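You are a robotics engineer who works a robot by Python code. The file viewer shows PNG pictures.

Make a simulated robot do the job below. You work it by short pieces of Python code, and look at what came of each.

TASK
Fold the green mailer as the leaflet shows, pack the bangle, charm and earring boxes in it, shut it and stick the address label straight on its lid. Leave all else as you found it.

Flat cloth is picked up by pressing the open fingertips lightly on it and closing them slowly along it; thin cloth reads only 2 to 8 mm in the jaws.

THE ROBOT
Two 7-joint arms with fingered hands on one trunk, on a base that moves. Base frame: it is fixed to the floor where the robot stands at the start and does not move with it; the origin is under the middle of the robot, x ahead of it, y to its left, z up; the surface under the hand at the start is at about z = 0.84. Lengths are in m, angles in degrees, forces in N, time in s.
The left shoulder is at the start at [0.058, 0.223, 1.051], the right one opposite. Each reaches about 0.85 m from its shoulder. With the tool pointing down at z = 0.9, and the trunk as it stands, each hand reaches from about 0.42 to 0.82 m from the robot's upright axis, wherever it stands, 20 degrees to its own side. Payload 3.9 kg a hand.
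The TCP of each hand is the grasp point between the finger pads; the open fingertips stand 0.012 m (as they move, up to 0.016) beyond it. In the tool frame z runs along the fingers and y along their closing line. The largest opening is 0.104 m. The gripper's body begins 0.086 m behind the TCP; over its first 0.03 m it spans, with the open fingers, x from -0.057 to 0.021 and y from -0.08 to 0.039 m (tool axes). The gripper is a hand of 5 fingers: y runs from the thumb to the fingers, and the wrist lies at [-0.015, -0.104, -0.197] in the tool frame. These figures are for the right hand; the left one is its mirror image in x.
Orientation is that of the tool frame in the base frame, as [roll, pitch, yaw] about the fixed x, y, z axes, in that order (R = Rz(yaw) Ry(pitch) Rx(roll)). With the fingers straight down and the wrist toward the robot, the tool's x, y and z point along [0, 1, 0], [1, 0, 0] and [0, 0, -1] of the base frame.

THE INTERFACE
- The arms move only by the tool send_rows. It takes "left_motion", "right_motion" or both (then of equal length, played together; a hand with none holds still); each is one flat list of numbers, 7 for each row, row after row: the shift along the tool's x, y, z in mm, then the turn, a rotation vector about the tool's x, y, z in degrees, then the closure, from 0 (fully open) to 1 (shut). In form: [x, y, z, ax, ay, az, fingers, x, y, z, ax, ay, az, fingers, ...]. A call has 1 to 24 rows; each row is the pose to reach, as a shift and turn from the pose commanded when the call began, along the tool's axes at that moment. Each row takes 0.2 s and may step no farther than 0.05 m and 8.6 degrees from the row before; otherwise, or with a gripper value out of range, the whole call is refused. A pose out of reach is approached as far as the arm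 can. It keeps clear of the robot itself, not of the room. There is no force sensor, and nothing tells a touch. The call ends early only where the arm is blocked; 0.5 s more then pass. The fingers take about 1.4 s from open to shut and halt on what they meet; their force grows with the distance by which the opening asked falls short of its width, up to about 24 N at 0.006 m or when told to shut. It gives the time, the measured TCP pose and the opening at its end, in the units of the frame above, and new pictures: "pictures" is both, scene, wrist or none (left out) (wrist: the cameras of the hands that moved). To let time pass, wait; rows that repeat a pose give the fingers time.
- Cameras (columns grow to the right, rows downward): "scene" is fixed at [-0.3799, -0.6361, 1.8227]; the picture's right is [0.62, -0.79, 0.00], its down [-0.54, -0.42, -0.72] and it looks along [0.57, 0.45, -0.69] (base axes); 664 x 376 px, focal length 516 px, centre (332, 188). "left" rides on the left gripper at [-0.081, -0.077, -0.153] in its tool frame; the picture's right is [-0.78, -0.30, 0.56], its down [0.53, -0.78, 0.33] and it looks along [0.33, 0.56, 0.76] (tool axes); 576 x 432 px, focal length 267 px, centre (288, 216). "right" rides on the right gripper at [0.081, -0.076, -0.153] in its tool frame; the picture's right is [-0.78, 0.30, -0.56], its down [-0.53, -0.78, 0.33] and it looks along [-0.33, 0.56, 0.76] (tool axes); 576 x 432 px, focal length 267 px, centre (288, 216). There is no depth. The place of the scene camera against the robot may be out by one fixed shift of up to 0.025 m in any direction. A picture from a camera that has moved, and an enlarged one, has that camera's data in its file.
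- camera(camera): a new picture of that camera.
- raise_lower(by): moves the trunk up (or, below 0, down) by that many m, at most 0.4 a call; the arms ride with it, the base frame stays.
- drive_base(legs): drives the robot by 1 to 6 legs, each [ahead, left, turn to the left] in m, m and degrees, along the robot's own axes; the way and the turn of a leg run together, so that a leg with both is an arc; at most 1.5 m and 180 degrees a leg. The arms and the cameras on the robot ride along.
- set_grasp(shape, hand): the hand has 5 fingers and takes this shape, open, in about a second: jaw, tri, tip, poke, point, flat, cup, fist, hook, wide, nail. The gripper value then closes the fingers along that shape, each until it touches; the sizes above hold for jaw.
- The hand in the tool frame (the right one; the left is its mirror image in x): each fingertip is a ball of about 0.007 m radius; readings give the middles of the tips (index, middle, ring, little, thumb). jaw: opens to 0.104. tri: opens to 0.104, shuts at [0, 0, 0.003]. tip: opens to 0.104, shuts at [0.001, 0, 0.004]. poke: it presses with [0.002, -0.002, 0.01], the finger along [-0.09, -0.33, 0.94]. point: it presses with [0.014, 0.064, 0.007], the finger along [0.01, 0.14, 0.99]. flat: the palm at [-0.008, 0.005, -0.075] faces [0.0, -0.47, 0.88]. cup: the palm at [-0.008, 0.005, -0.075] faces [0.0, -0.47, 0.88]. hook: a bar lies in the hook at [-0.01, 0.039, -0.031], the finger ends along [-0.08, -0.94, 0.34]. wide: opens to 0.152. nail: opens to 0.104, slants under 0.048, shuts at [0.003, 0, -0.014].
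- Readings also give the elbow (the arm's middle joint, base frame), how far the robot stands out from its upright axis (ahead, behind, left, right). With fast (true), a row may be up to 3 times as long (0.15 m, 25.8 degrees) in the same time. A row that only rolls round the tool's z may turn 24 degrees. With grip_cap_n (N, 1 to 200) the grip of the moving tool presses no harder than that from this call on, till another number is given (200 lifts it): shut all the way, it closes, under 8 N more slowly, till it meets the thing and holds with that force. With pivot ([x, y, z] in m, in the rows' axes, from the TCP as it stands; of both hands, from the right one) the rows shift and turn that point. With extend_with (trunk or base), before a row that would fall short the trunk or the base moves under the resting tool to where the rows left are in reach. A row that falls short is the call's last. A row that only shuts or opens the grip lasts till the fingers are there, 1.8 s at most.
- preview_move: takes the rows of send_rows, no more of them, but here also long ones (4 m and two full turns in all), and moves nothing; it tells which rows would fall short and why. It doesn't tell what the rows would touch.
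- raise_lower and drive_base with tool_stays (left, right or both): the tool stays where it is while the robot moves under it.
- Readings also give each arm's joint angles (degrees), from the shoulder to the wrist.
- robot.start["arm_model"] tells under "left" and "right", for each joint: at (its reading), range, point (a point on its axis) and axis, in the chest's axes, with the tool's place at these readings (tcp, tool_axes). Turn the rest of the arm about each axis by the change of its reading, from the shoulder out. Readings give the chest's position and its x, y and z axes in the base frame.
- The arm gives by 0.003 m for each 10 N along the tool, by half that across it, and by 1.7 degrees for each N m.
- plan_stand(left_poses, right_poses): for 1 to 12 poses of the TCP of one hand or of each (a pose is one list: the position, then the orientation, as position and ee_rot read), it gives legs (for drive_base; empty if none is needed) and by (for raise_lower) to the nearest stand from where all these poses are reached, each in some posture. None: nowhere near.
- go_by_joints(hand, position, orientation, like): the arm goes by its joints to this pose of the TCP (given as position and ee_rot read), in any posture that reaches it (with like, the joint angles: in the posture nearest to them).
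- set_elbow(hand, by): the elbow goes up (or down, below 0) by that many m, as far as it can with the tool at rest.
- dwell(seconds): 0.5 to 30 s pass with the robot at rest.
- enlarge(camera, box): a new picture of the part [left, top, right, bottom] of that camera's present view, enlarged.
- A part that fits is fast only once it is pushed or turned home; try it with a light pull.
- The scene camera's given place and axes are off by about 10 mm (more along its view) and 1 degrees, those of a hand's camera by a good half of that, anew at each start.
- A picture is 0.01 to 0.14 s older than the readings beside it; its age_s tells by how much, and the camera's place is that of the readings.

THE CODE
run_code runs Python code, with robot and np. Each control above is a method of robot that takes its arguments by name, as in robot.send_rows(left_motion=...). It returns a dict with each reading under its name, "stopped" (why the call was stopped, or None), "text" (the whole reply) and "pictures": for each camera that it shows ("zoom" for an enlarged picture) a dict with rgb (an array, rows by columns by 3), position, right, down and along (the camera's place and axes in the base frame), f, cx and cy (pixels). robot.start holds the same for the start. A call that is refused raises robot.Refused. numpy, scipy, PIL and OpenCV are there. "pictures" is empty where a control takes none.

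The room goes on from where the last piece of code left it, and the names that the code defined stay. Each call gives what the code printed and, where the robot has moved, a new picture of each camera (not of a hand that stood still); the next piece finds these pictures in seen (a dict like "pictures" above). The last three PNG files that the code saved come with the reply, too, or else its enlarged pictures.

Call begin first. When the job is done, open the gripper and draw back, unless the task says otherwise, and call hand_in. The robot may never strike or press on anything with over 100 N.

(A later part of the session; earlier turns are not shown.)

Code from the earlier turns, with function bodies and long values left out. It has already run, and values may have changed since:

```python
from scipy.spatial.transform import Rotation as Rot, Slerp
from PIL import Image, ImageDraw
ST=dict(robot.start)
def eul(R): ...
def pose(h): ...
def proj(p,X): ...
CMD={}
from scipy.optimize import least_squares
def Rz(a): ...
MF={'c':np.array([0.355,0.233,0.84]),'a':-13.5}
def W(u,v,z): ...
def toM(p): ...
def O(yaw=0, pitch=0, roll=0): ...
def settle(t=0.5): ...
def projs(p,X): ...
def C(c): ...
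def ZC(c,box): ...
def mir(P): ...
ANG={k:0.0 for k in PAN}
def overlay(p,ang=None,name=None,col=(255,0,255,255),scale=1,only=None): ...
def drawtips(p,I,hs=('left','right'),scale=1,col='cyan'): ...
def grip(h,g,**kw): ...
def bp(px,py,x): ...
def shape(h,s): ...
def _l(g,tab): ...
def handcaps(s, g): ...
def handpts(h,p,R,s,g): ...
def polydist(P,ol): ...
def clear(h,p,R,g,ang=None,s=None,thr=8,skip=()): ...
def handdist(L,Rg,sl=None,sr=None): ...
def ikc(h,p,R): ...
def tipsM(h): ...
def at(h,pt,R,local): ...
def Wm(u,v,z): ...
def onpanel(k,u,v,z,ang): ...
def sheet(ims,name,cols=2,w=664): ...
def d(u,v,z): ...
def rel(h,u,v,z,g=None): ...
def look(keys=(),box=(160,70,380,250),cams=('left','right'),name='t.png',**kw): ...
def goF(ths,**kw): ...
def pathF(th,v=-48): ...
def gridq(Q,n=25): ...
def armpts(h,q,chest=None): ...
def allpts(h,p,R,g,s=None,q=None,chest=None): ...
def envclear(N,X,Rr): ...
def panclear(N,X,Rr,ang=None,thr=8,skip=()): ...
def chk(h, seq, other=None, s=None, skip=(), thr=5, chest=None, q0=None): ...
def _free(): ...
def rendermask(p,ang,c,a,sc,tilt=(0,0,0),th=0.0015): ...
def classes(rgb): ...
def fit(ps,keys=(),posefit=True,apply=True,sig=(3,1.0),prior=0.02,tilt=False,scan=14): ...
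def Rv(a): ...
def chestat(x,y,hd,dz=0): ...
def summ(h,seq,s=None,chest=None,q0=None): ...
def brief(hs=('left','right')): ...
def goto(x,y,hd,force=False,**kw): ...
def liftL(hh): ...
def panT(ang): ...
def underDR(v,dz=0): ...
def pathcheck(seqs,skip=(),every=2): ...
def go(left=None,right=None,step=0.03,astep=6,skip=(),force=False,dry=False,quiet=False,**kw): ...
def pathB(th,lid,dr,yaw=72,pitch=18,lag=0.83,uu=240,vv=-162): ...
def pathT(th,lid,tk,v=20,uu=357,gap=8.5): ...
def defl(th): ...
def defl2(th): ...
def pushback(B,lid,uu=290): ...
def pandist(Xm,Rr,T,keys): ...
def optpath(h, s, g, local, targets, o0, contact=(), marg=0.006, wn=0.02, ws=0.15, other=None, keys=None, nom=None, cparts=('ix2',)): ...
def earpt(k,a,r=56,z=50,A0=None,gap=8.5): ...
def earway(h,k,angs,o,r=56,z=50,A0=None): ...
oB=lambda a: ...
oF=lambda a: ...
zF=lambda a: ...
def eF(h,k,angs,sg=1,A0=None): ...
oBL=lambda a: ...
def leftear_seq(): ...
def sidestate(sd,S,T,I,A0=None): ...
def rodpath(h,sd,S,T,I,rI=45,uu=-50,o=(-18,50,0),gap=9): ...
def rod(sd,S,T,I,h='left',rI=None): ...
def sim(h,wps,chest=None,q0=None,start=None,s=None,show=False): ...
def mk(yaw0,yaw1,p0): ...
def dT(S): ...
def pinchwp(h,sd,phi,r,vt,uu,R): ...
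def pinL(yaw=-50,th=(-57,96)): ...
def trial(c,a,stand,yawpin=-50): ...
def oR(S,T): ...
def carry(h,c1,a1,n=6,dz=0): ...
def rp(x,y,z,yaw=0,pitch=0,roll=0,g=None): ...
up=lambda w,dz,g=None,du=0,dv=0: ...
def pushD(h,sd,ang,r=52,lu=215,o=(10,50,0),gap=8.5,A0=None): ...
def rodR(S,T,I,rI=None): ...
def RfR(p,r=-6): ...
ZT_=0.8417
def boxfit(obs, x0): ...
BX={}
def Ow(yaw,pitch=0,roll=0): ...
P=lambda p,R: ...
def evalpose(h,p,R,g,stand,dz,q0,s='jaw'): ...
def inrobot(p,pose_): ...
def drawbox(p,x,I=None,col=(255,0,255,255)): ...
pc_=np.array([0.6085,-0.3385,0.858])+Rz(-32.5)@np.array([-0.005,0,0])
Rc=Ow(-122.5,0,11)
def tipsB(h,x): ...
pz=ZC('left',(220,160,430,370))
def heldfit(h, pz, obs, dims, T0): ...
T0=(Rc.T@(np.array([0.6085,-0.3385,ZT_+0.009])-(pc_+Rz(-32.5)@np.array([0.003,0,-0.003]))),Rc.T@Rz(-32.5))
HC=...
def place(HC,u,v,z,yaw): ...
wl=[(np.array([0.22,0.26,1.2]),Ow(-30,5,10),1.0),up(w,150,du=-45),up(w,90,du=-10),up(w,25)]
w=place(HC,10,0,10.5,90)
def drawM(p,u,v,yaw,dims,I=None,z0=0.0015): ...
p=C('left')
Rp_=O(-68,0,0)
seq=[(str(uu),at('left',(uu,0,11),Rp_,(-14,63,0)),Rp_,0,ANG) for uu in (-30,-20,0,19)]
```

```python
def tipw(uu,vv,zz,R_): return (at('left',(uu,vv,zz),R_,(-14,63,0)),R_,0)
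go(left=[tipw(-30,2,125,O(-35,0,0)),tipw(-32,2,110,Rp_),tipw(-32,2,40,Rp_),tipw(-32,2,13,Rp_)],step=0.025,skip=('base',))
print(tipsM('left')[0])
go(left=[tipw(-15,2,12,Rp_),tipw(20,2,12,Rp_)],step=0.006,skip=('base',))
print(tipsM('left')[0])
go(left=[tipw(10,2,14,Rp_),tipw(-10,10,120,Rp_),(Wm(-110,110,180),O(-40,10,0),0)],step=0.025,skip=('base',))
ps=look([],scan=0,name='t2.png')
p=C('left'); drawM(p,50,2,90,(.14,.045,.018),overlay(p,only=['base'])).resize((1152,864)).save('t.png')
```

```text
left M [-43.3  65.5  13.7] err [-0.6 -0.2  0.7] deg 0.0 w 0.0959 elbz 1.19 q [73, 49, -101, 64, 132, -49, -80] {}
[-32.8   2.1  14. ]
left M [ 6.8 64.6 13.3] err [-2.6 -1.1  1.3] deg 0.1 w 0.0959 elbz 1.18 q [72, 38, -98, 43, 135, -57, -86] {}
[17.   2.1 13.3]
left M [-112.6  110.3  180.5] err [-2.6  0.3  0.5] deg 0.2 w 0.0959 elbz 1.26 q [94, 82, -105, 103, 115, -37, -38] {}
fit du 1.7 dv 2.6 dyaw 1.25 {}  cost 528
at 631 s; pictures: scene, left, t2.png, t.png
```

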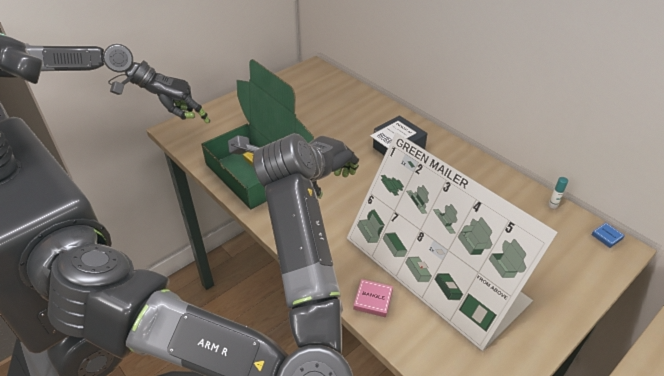

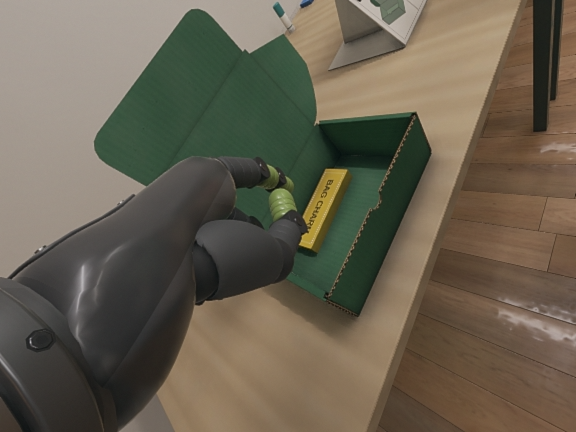

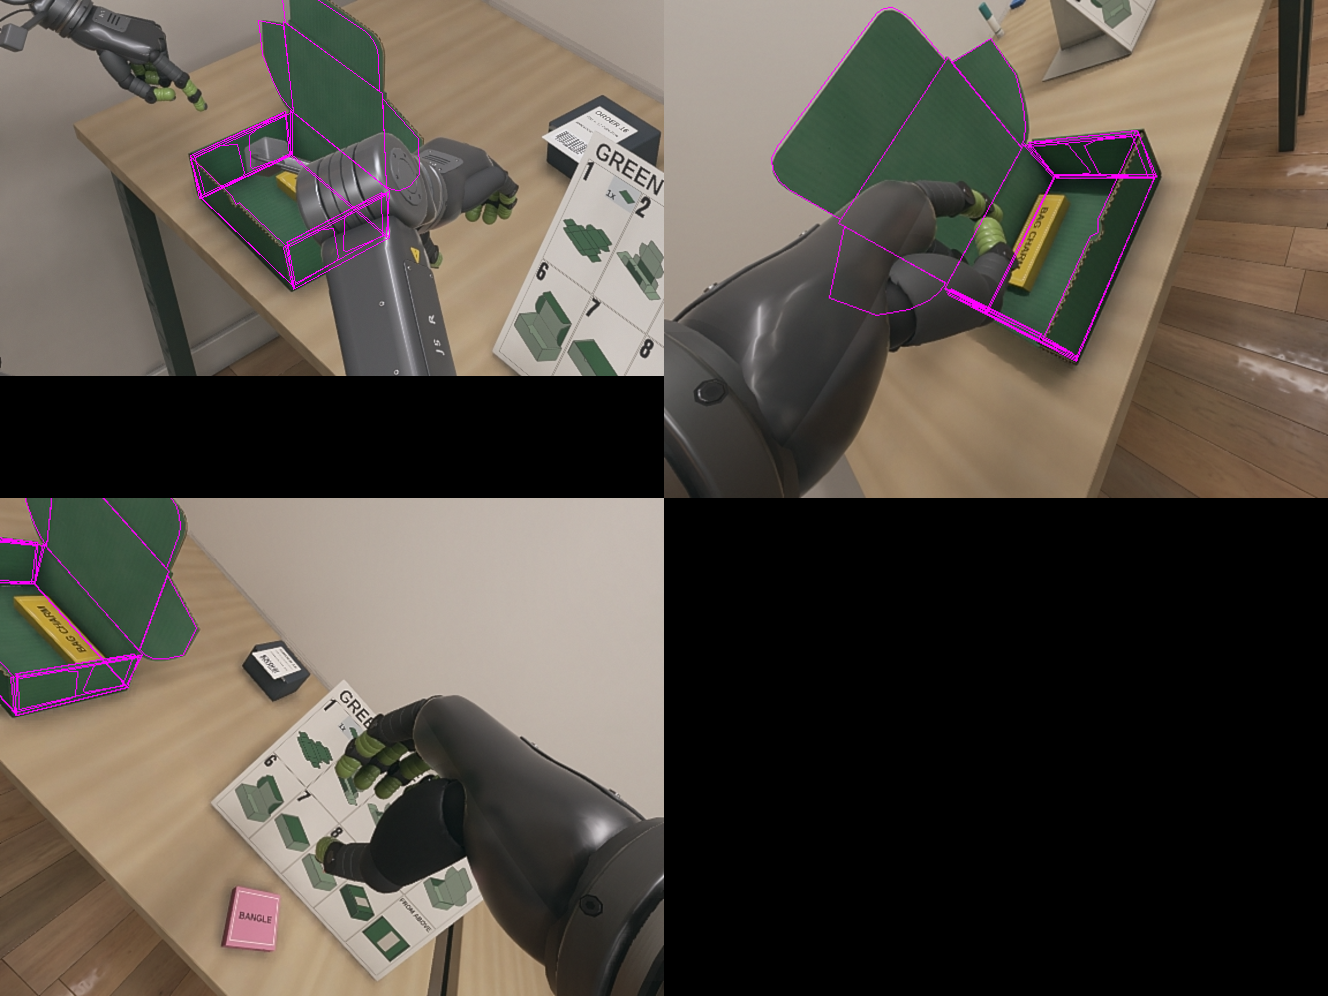

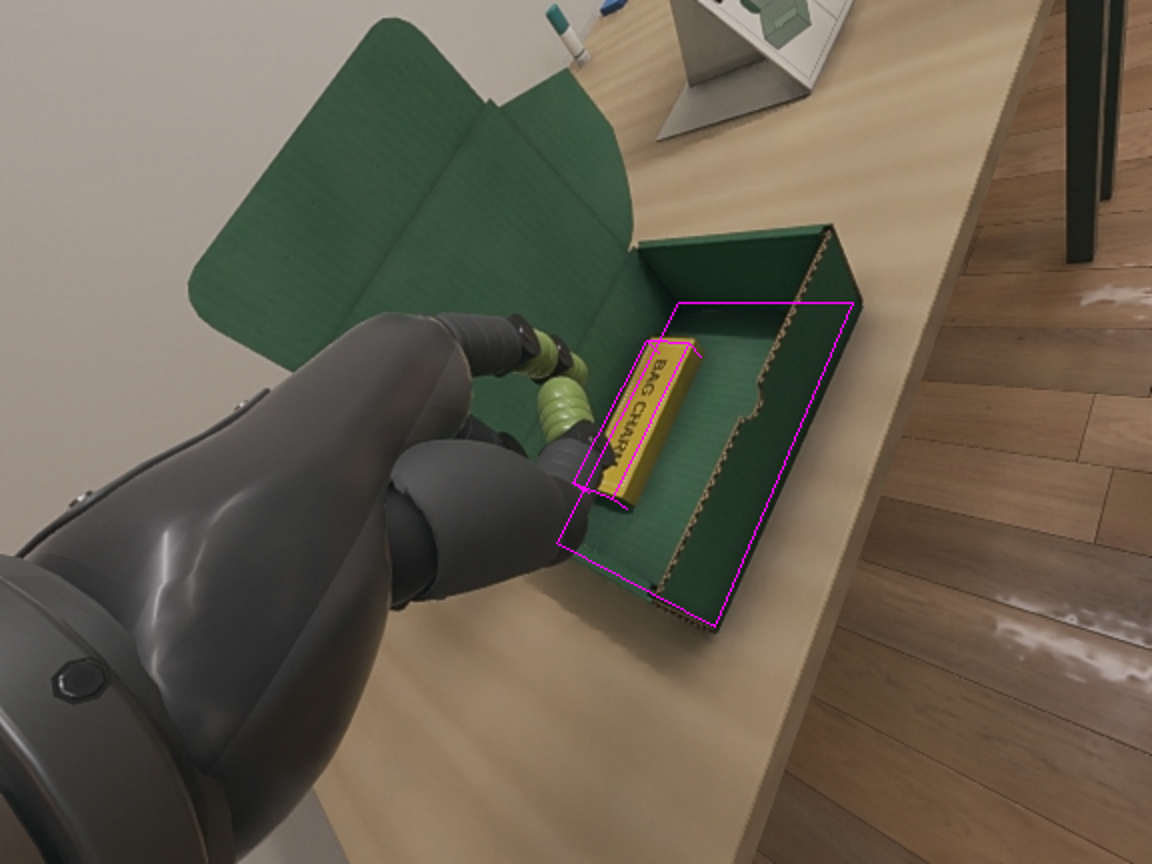

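```python
x=BX['bangle']; Rb=Ow(x[2],0,0); pb=np.array([x[0],x[1],0.854])+Rz(x[2])@np.array([0,0.004,0])
wr=[(pb+[-0.03,0,0.22],Ow(15,5,0),0.1),(pb+[-0.012,0,0.11],Rb,0.1)]
wpl=[(Wm(-60,-42,200),O(60,0,0),0.3),(Wm(-22,-42,120),O(90,0,0),0.3),(Wm(-22,-42,14),O(90,0,0),0.3)]
sim('right',wr+[(pb,Rb,0.1),(pb+[-0.02,0,0.2],Rb,0.3)]+wpl)
go(right=wr,step=0.03)
p=C('right'); drawbox(p,x).resize((1152,864)).save('t.png')
```

```text
err 13 margin 0 j6min 43 dq 24 {'leaf': 21, 'table': 1} [68, -23, -90, 12, 113, -49, -68]
right M [ -45.6 -544.7  120.8] err [-2.2  1.4  0. ] deg 0.3 w 0.0926 elbz 1.16 q [47, 64, -52, 100, 73, -55, -1] {'leaf': (86, 'f42')}
at 633 s; pictures: scene, right, t.png
```

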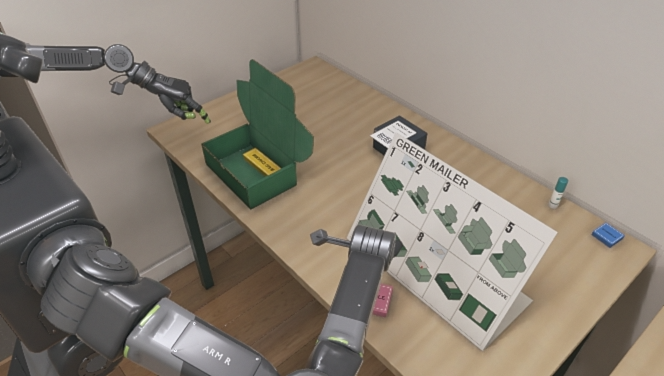

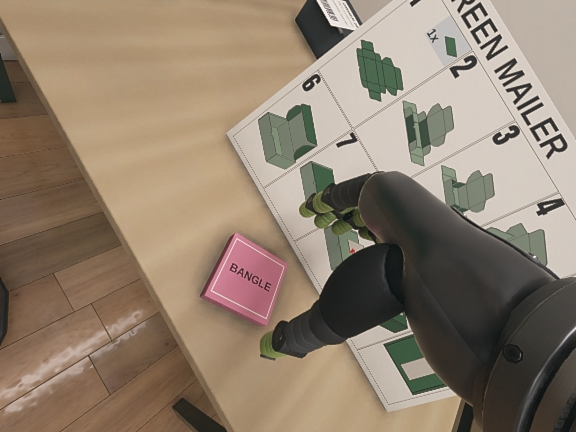

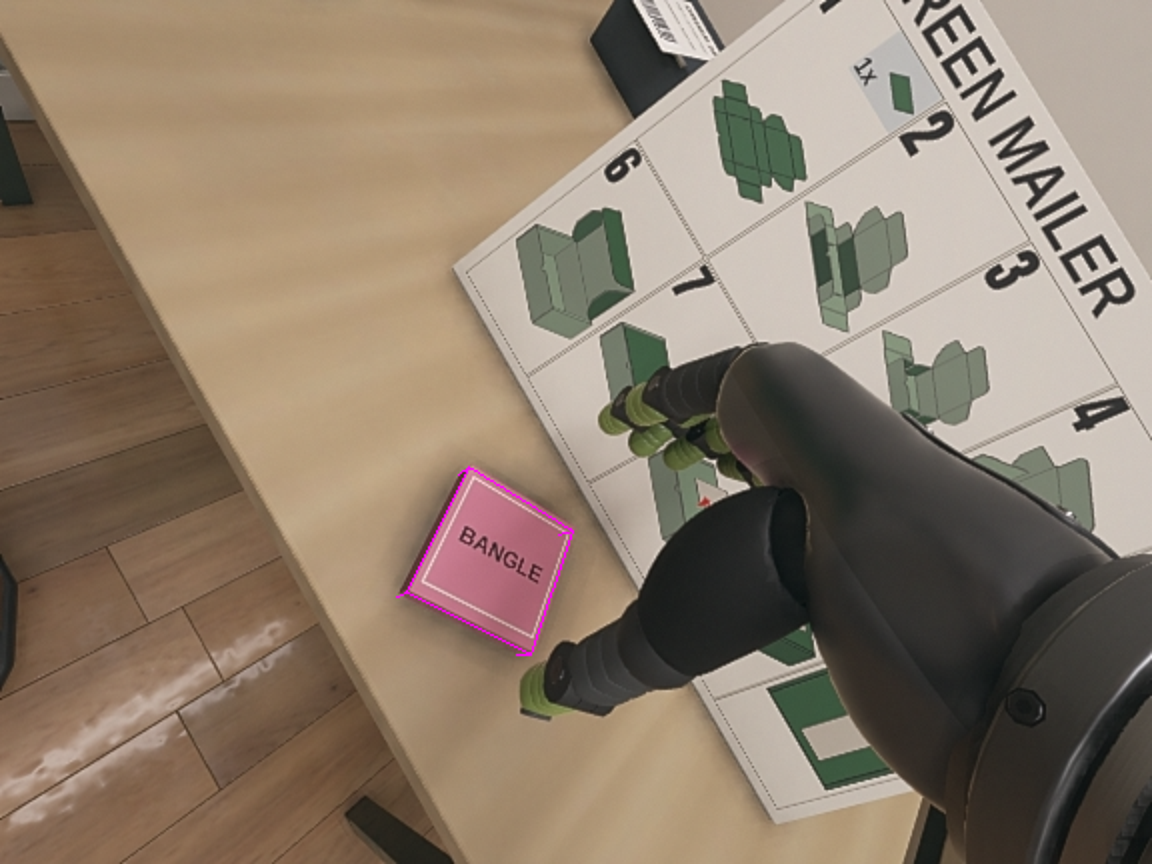

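```python
e=(pose('right')[0]-CMD['right'][0])*[1,1,0]
pb2=pb-e+Rz(x[2])@np.array([-0.001,0,0.002])
go(right=[(pb2+[0,0,0.04],Rb,0.1),(pb2,Rb,0.1)],step=0.012)
print(tipsB('right',x))
p=C('right'); drawbox(p,x).resize((1152,864)).save('t.png')
```

```text
near {('right', 'leaf'): (21, 'f42', 9)}
right M [ -31.  -543.2   15. ] err [-0.6  2.3  2.2] deg 0.3 w 0.0926 elbz 1.11 q [40, 56, -54, 88, 69, -44, -8] {'leaf': (23, 'f42')}
[[ 55.3   9.5  11.8]
 [ 53.9  -7.8  13.2]
 [ 55.7 -24.   16.7]
 [ 54.8 -39.6  34.1]
 [-53.5   3.8  13.2]]
at 636 s; pictures: scene, right, t.png
```

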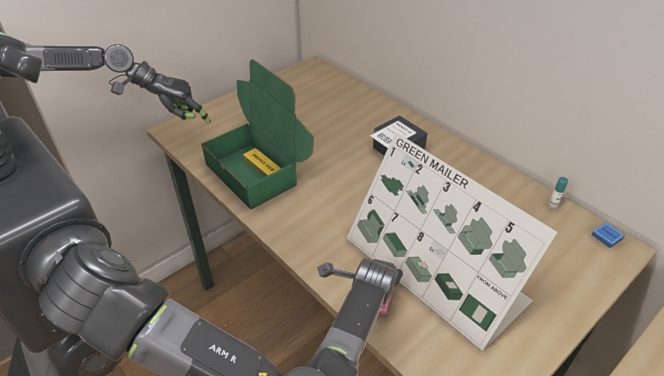

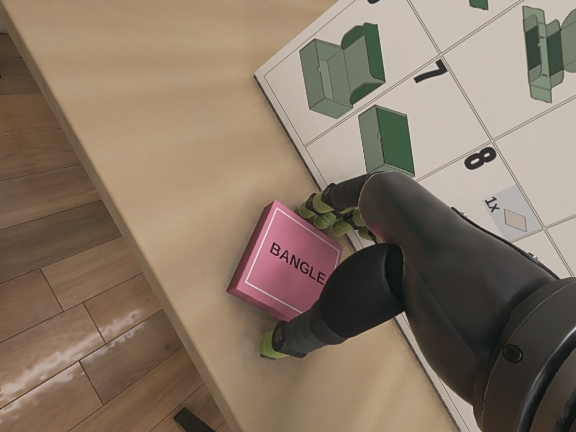

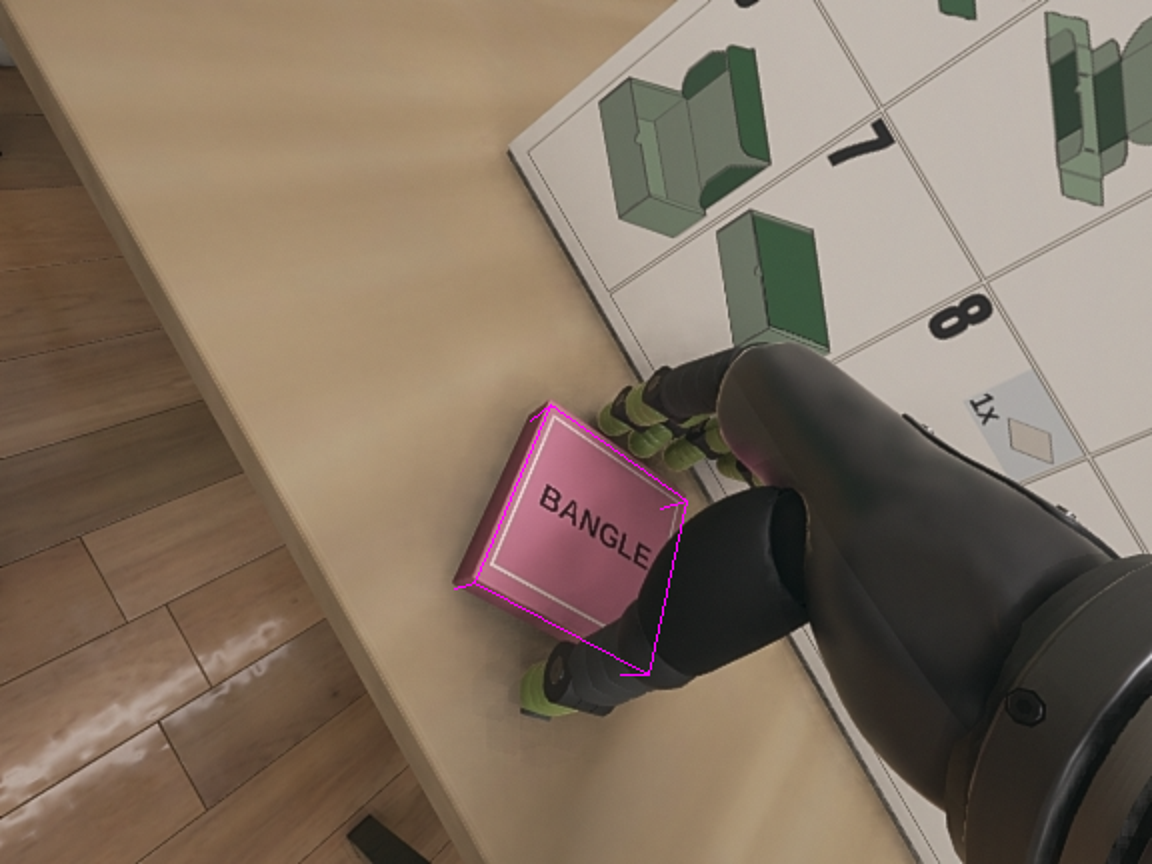

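```python
go(right=[(pb2+[0,0,-0.003],Rb,0.1)],step=0.012,quiet=True)
grip('right',1.0,grip_cap_n=12); settle(0.5); print(tipsB('right',x),ST['right_width']); pg=pose('right')
go(right=[(CMD['right'][0]+[-0.003,0,0.02],Rb,1.0),(CMD['right'][0]+[-0.02,0,0.08],Rb,1.0),(CMD['right'][0]+[-0.03,0.05,0.24],Ow(28,0,0),1.0)],step=0.015)
pz=ZC('right',(200,180,400,330)); Image.fromarray(pz['rgb']).save('t.png')
```

```text
[[ 44.2   9.2   8.4]
 [ 43.4  -7.6   8.9]
 [ 43.9 -24.7  12.8]
 [ 39.1 -39.4  23.9]
 [-41.6   4.7   9.3]] 0.0694
right M [ -69.  -505.1  250.4] err [ 1.2 -2.1  0.6] deg 0.5 w 0.0699 elbz 1.19 q [60, 62, -46, 108, 81, -73, 2] {}
at 644 s; pictures: scene, right, t.png
```

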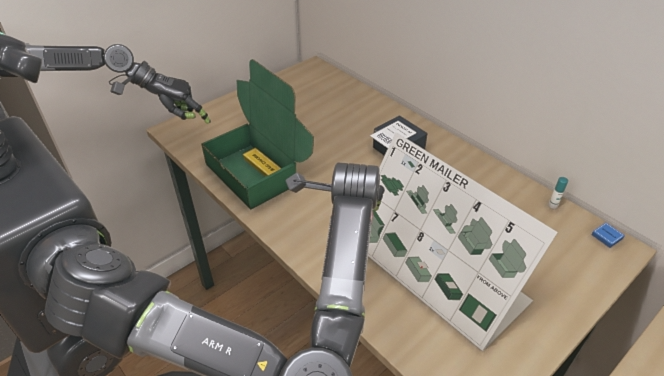

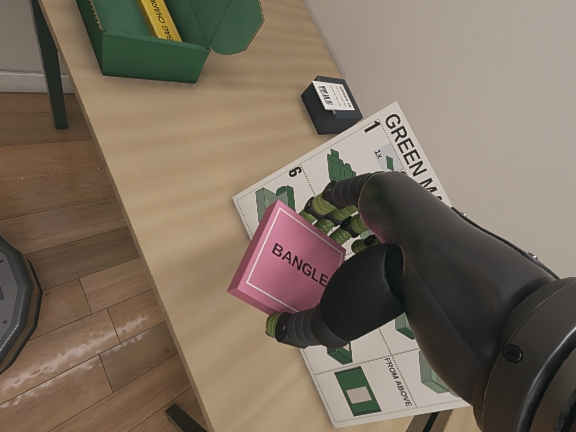

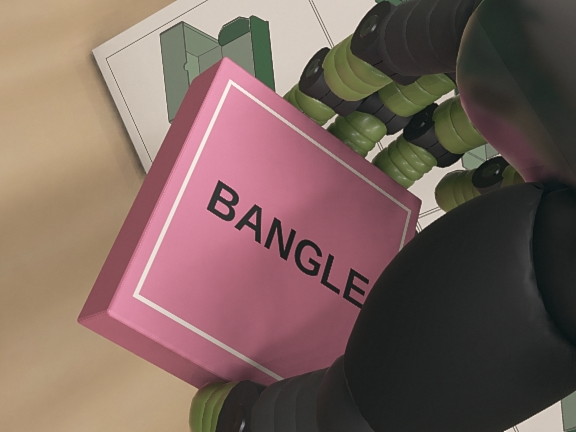

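```python
T0=(pg[1].T@(np.array([x[0],x[1],ZT_+0.008])-pg[0]),pg[1].T@Rz(x[2]))
HB=heldfit('right',pz,[(226,56,(1,1,1)),(421,199,(1,-1,1)),(106,309,(-1,1,1)),(78,320,(-1,1,-1)),(197,84,(1,1,-1))],np.array([.075,.075,.0165]),T0)
print(np.round(HB[0]*1000,1))
go(left=[rp(0.42,0.30,1.10,-25,10,0,0)],step=0.04)
goto(-0.22,0.11,6)
w=place(HB,-18.5,-42,9.8,90); print(np.round(toM(w[0])*1000,1),eul(Rz(-MF['a'])@w[1]))
wr=[(Wm(-80,-150,220),O(60,0,0),1.0),up(w,150,du=-15),up(w,100),up(w,25)]
sim('right',wr+[w]); go(right=wr+[w],dry=True,skip=('base',))
```

```text
[ 1.9  2.2 -0.4 -0.1 -1.8  1.9] rms 1.5
[-1.7  1.2  3.7]
left M [-140.4   56.5  257.6] err [-0.5 -1.1  0.8] deg 0.2 w 0.0959 elbz 1.27 q [102, 86, -99, 126, 77, -47, 21] {}
base [-0.2206, 0.1114, 5.7] None
[-20.1 -43.2  13.5] [-179.7971   -1.56   -178.3704]
err 0 margin 30 j6min 58 dq 11 {'table': 3} [56, 10, -63, 55, 76, -58, -42]
at 647 s; pictures: scene, right, left
```

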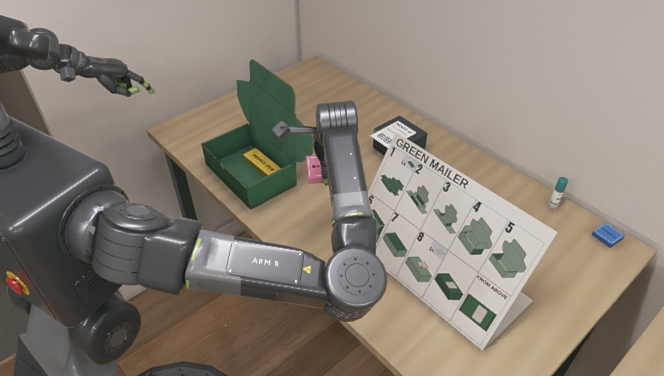

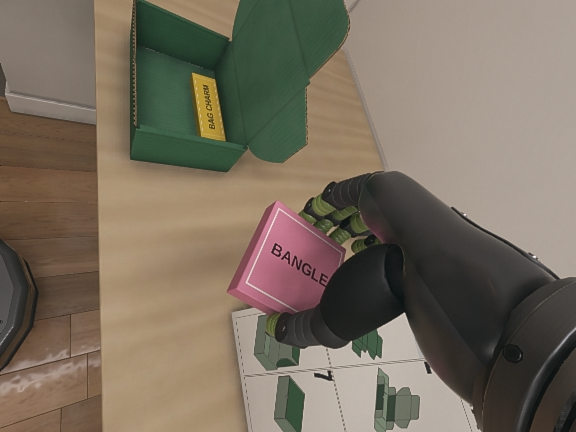

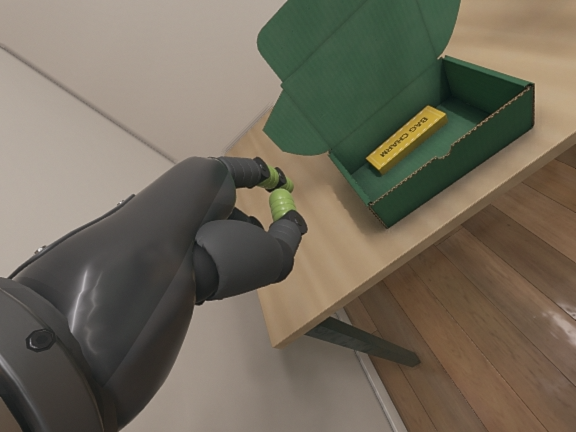

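```python
ps=look(['B','lid','F'],scan=4,name='t2.png')
w=place(HB,-18.5,-42,9.8,90)
wr=[(Wm(-80,-150,220),O(60,0,0),1.0),up(w,150,du=-15),up(w,100),up(w,28)]
go(right=wr,step=0.025)
p=C('right'); pl=C('left')
sheet([drawM(q,45,2,90,(.14,.045,.018),overlay(q,only=['base'])) for q in (p,pl)],'t.png')
```

```text
fit du 0.1 dv -2.2 dyaw -0.72 {'B': 83.7, 'lid': 3.6, 'F': 86.5}  cost 528
right M [-19.2 -43.1  42.1] err [0.9 0.1 0.6] deg 0.4 w 0.0703 elbz 1.10 q [58, 12, -63, 61, 76, -60, -37] {}
at 652 s; pictures: scene, right, t2.png, t.png
```

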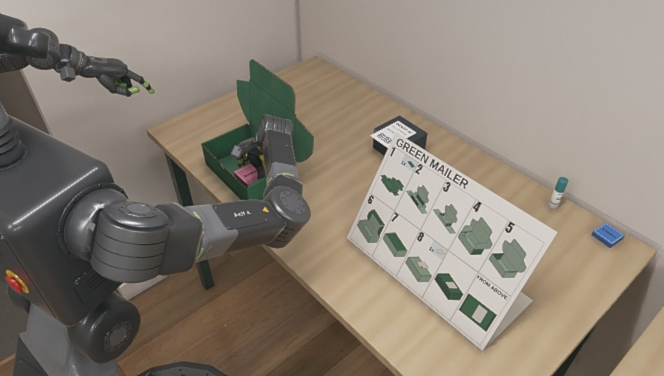

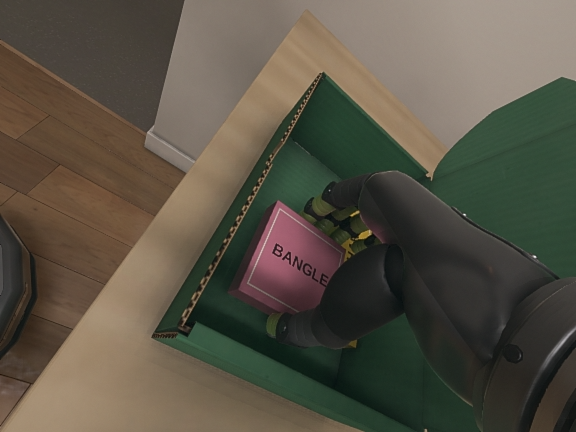

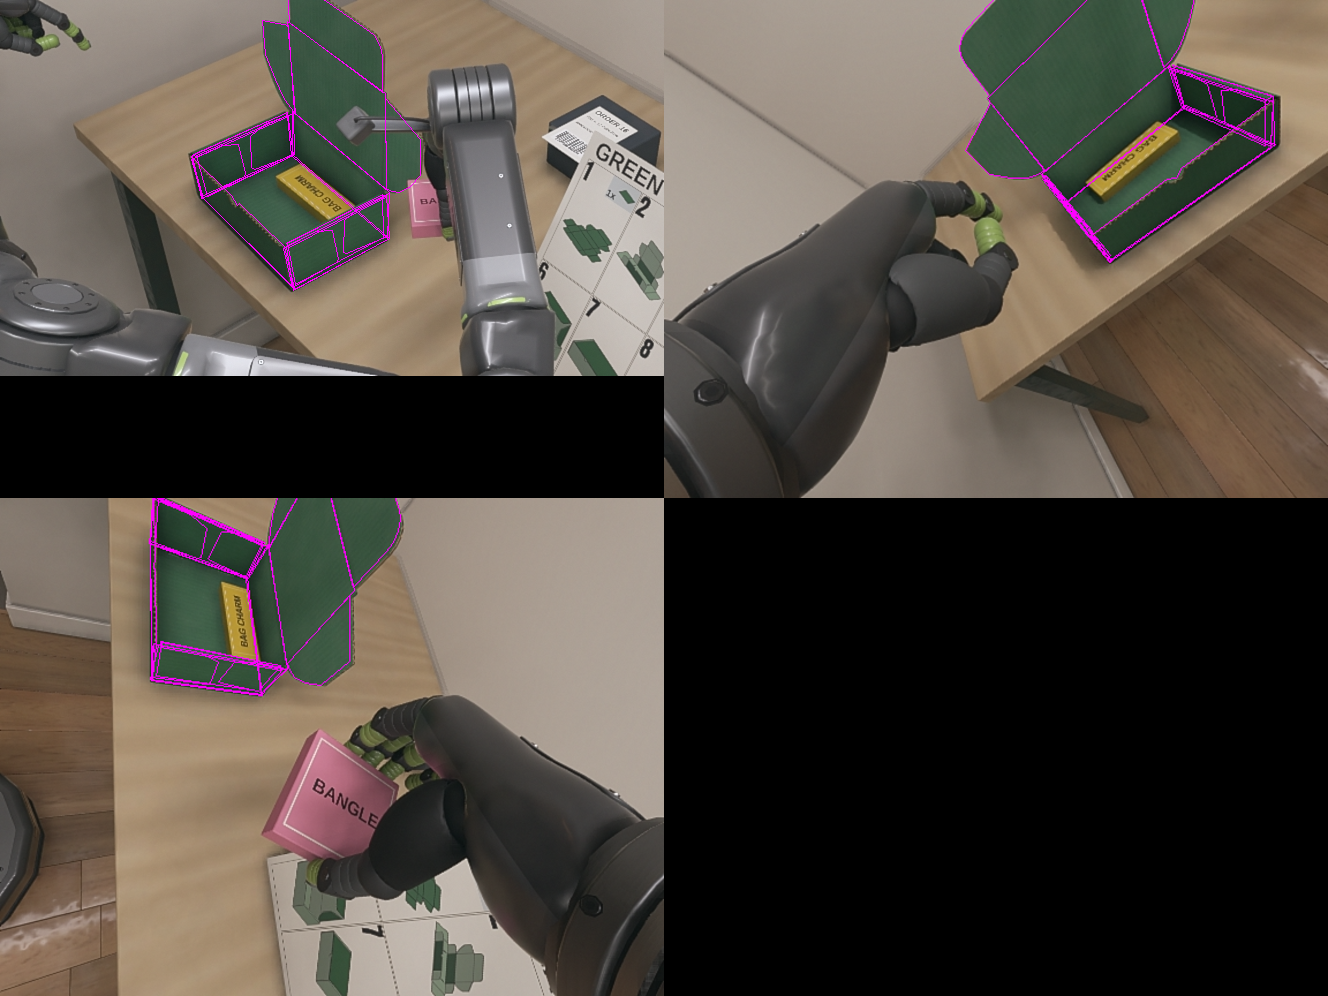

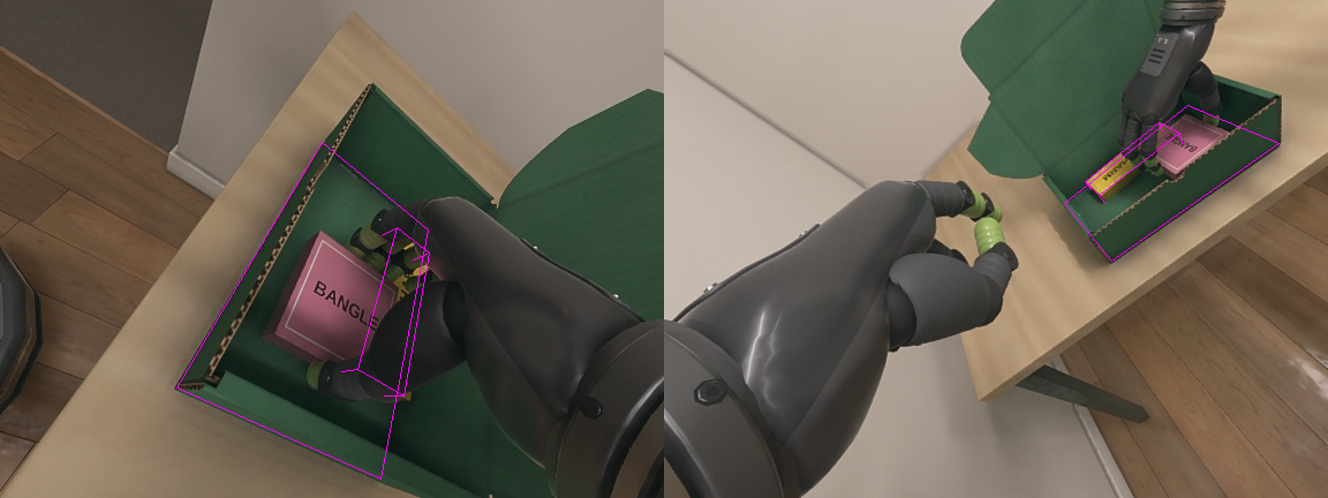

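```python
go(right=[up(w,15,du=-3),up(w,2,du=-3),up(w,0.5,du=-0.5)],step=0.006,skip=('base',))
go(right=[up(w,0.5,0.14,-0.5)],step=0.03,skip='all',quiet=True); settle(0.5); print(tipsM('right'))
go(right=[up(w,40,0.14),up(w,130,0.14,-15),(Wm(-90,-170,200),O(55,5,0),0.3)],step=0.02,skip=('base',))
p=C('right'); pl=C('left')
sheet([drawM(q,-19,-42,90,(.075,.075,.0165),drawM(q,45,2,90,(.14,.045,.018),overlay(q,only=['base']))) for q in (p,pl)],'t.png')
```

```text
right M [-21.1 -43.7  15.3] err [-0.5 -0.5  1.3] deg 0.3 w 0.0702 elbz 1.08 q [56, 11, -63, 58, 76, -57, -40] {}
[[-28.1   8.3  11.4]
 [-11.3   8.8  11.1]
 [  5.6  10.2  13.7]
 [ 21.2   9.5  30.3]
 [-19.4 -96.5  12.7]]
right M [ -90.8 -169.2  201.6] err [-0.8  0.8  1.6] deg 0.1 w 0.0745 elbz 1.13 q [57, 41, -57, 123, 50, -76, 34] {}
at 659 s; pictures: scene, right, t.png
```

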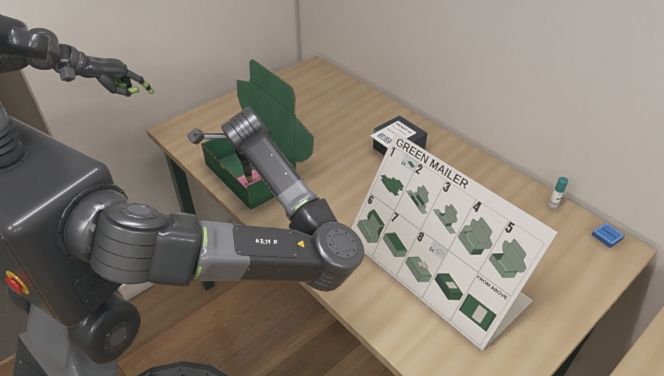

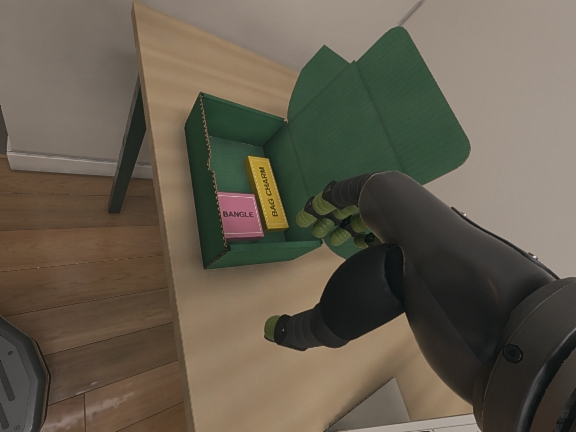

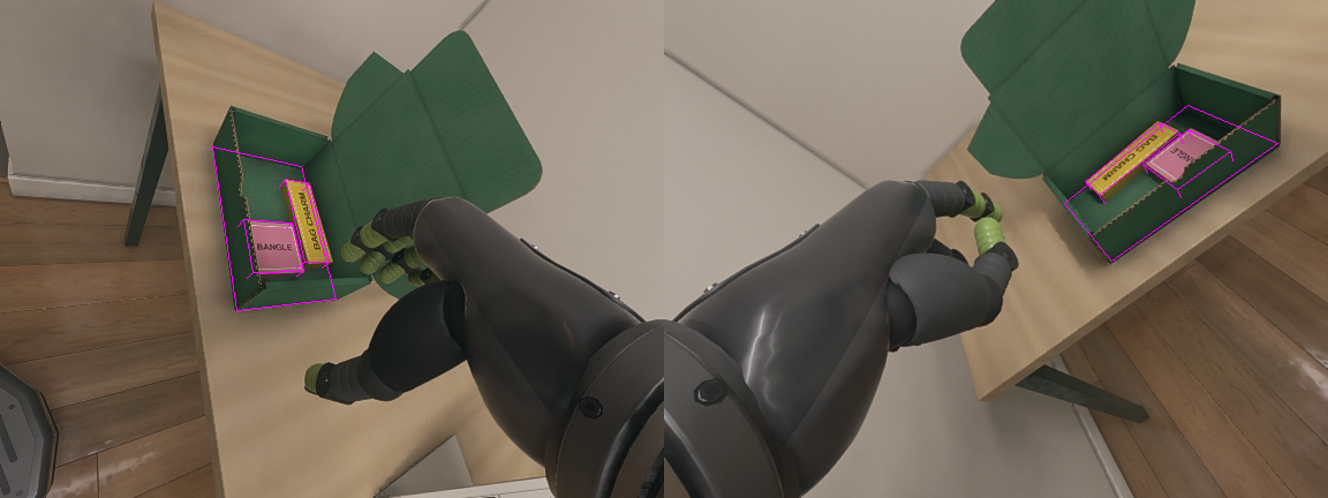

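```python
goto(-0.36,-0.05,5.7)
go(right=[rp(0.45,-0.20,1.08,70,0,0,0.6)],step=0.04)
v1=C('right')
go(right=[rp(0.42,-0.30,1.0,100,0,15,0.6)],step=0.04)
v2=C('right')
def ring(p,z,I,rs=(0.3,0.35,0.4)):
    x0,y0,h0=ST['robot x, y, heading']; D=ImageDraw.Draw(I,'RGBA')
    for r_ in rs:
        X=np.array([[x0+r_*np.cos(t),y0+r_*np.sin(t),z] for t in np.linspace(0,6.29,90)]); u,v,w_=projs(p,X)
        for i in range(89):
            if w_[i]>0.05 and w_[i+1]>0.05: D.line([(u[i],v[i]),(u[i+1],v[i+1])],fill=(255,0,255,255))
    return I
sheet([ring(q,0.15,Image.fromarray(q['rgb'])) for q in (v1,v2)],'t.png')
```

```text
base [-0.3548, -0.0475, 6.1] None
right M [-132.7 -462.6  239.5] err [-1.  -0.2  2.7] deg 0.3 w 0.0407 elbz 1.18 q [62, 53, -49, 102, 94, -78, -28] {}
right M [-128.  -567.2  157.6] err [-0.5 -0.6  0.8] deg 0.2 w 0.0414 elbz 1.16 q [59, 49, -52, 74, 107, -103, -71] {}
at 666 s; pictures: scene, right, left, t.png
```

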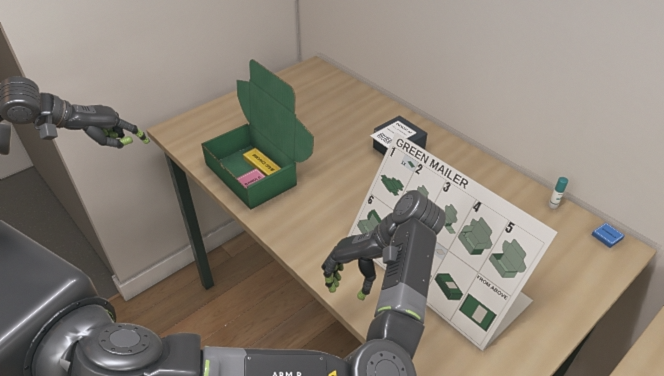

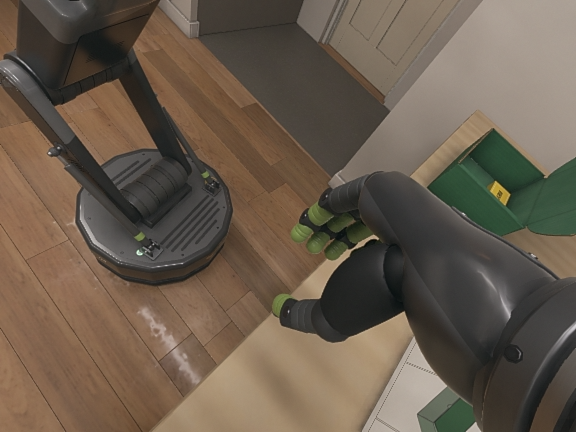

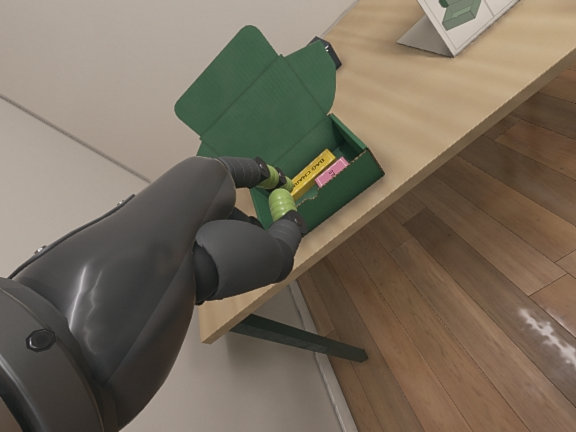

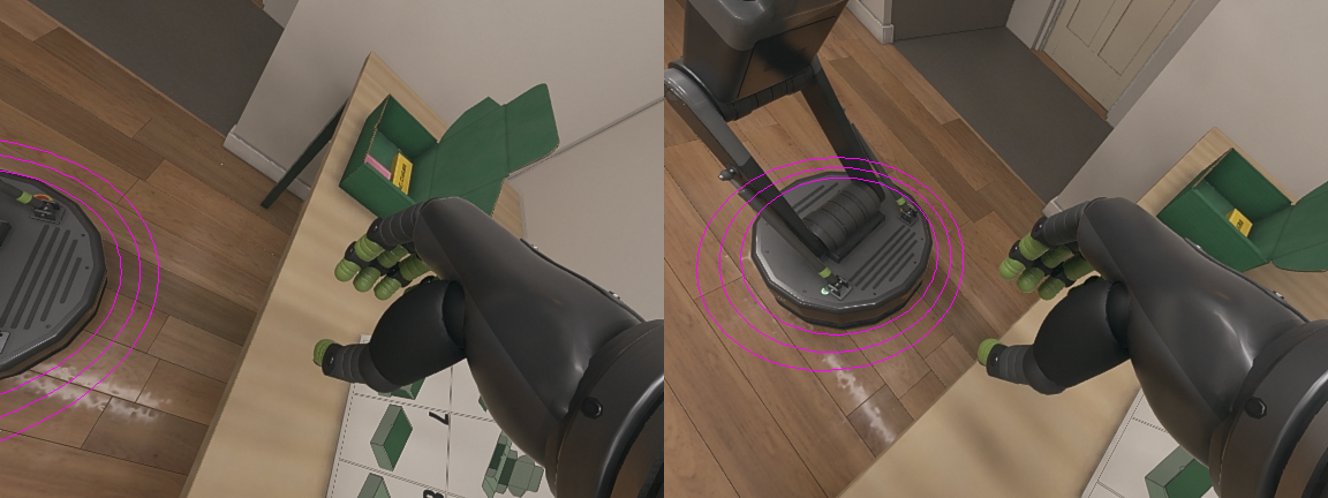

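```python
go(right=[rp(0.44,-0.28,1.12,50,0,5,0.6),rp(0.44,-0.30,1.2,0,0,0,0.6)],step=0.04)
p=C('right'); Image.fromarray(p['rgb']).resize((1152,864)).save('t.png')
pe=np.array([0.73,-0.6724,0.854]); res=[]
for yaw,roll,pitch in ((-18.5,0,3),(-18.5,12,3),(71.5,-15,0),(71.5,-25,0)):
  for sx,sy in ((-0.06,-0.30),(-0.10,-0.36),(-0.14,-0.42),(-0.04,-0.22)):
    for hd in (15,35,55):
      for dz in (0,):
        best=None
        for q0 in ([70,30,-75,40,70,-50,-20],[100,30,-120,40,110,-50,-20]):
            q,e,l,di,pa,mar,ec=evalpose('right',pe,Ow(yaw,pitch,roll),0.3,(sx,sy,hd),dz,q0)
            if e<2: print(yaw,roll,(sx,sy,hd),'leaf',ec['leaf'],'back',ec['back'][0],'mar %.0f'%mar,np.round(q).astype(int).tolist())
```

```text
right M [-109.2 -559.7  357.6] err [-0.7  0.4  0.8] deg 0.5 w 0.0414 elbz 1.24 q [79, 64, -49, 117, 71, -95, 44] {}
-18.5 0 (-0.06, -0.3, 35) leaf (17, 'elbow') back 19 mar 36 [50, 66, -70, 38, 67, -32, 41]
-18.5 0 (-0.06, -0.3, 35) leaf (32, 'elbow') back 19 mar 9 [79, 62, -138, 38, 106, -18, 43]
-18.5 0 (-0.06, -0.3, 55) leaf (62, 'fore') back 19 mar 40 [43, 92, -107, 53, 90, -9, 61]
-18.5 0 (-0.06, -0.3, 55) leaf (59, 'fore') back 19 mar 6 [81, 93, -141, 53, 86, -11, 60]
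-18.5 0 (-0.1, -0.36, 35) leaf (-24, 'fore') back 19 mar 7 [61, 46, -70, 9, 73, -32, 23]
-18.5 0 (-0.1, -0.36, 35) leaf (-23, 'fore') back 19 mar 7 [66, 46, -117, 9, 118, -29, 22]
-18.5 0 (-0.1, -0.36, 55) leaf (48, 'fore') back 19 mar 44 [41, 85, -93, 46, 86, -19, 58]
-18.5 0 (-0.1, -0.36, 55) leaf (52, 'fore') back 19 mar 5 [79, 83, -142, 46, 97, -14, 57]
-18.5 0 (-0.14, -0.42, 55) leaf (26, 'elbow') back 19 mar 28 [41, 73, -75, 30, 81, -29, 46]
-18.5 0 (-0.14, -0.42, 55) leaf (27, 'elbow') back 19 mar 17 [67, 71, -130, 30, 114, -21, 44]
-18.5 0 (-0.04, -0.22, 35) leaf (-17, 'fore') back 19 mar 28 [44, 69, -68, 30, 88, -27, 19]
-18.5 0 (-0.04, -0.22, 35) leaf (7, 'fore') back 19 mar 28 [66, 68, -119, 30, 125, -19, 12]
-18.5 12 (-0.06, -0.3, 35) leaf (28, 'elbow') back 20 mar 33 [44, 67, -65, 35, 92, -24, 23]
-18.5 12 (-0.06, -0.3, 35) leaf (32, 'elbow') back 20 mar 29 [68, 67, -118, 35, 134, -15, 11]
-18.5 12 (-0.1, -0.36, 35) leaf (4, 'elbow') back 20 mar 11 [55, 51, -59, 13, 87, -29, 12]
-18.5 12 (-0.1, -0.36, 35) leaf (5, 'elbow') back 20 mar 11 [63, 52, -106, 13, 132, -24, 8]
-18.5 12 (-0.1, -0.36, 55) leaf (52, 'elbow') back 20 mar 21 [26, 86, -84, 44, 143, -9, 11]
-18.5 12 (-0.1, -0.36, 55) leaf (52, 'elbow') back 20 mar 0 [54, 85, -119, 44, 164, -8, -4]
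-18.5 12 (-0.14, -0.42, 55) leaf (44, 'elbow') back 20 mar 29 [30, 75, -66, 31, 105, -20, 31]
-18.5 12 (-0.14, -0.42, 55) leaf (39, 'elbow') back 20 mar 19 [58, 75, -119, 31, 145, -14, 16]
-18.5 12 (-0.04, -0.22, 35) leaf (-35, 'fore') back 20 mar 17 [37, 65, -44, 19, 107, -31, -10]
-18.5 12 (-0.04, -0.22, 35) leaf (-20, 'fore') back 20 mar 12 [50, 67, -94, 19, 152, -26, -19]
-18.5 12 (-0.04, -0.22, 55) leaf (23, 'elbow') back 20 mar 30 [16, 84, -117, 33, 71, 29, 116]
-18.5 12 (-0.04, -0.22, 55) leaf (20, 'elbow') back 20 mar 0 [35, 82, -147, 33, 83, 32, 114]
at 670 s; pictures: scene, right, t.png
```

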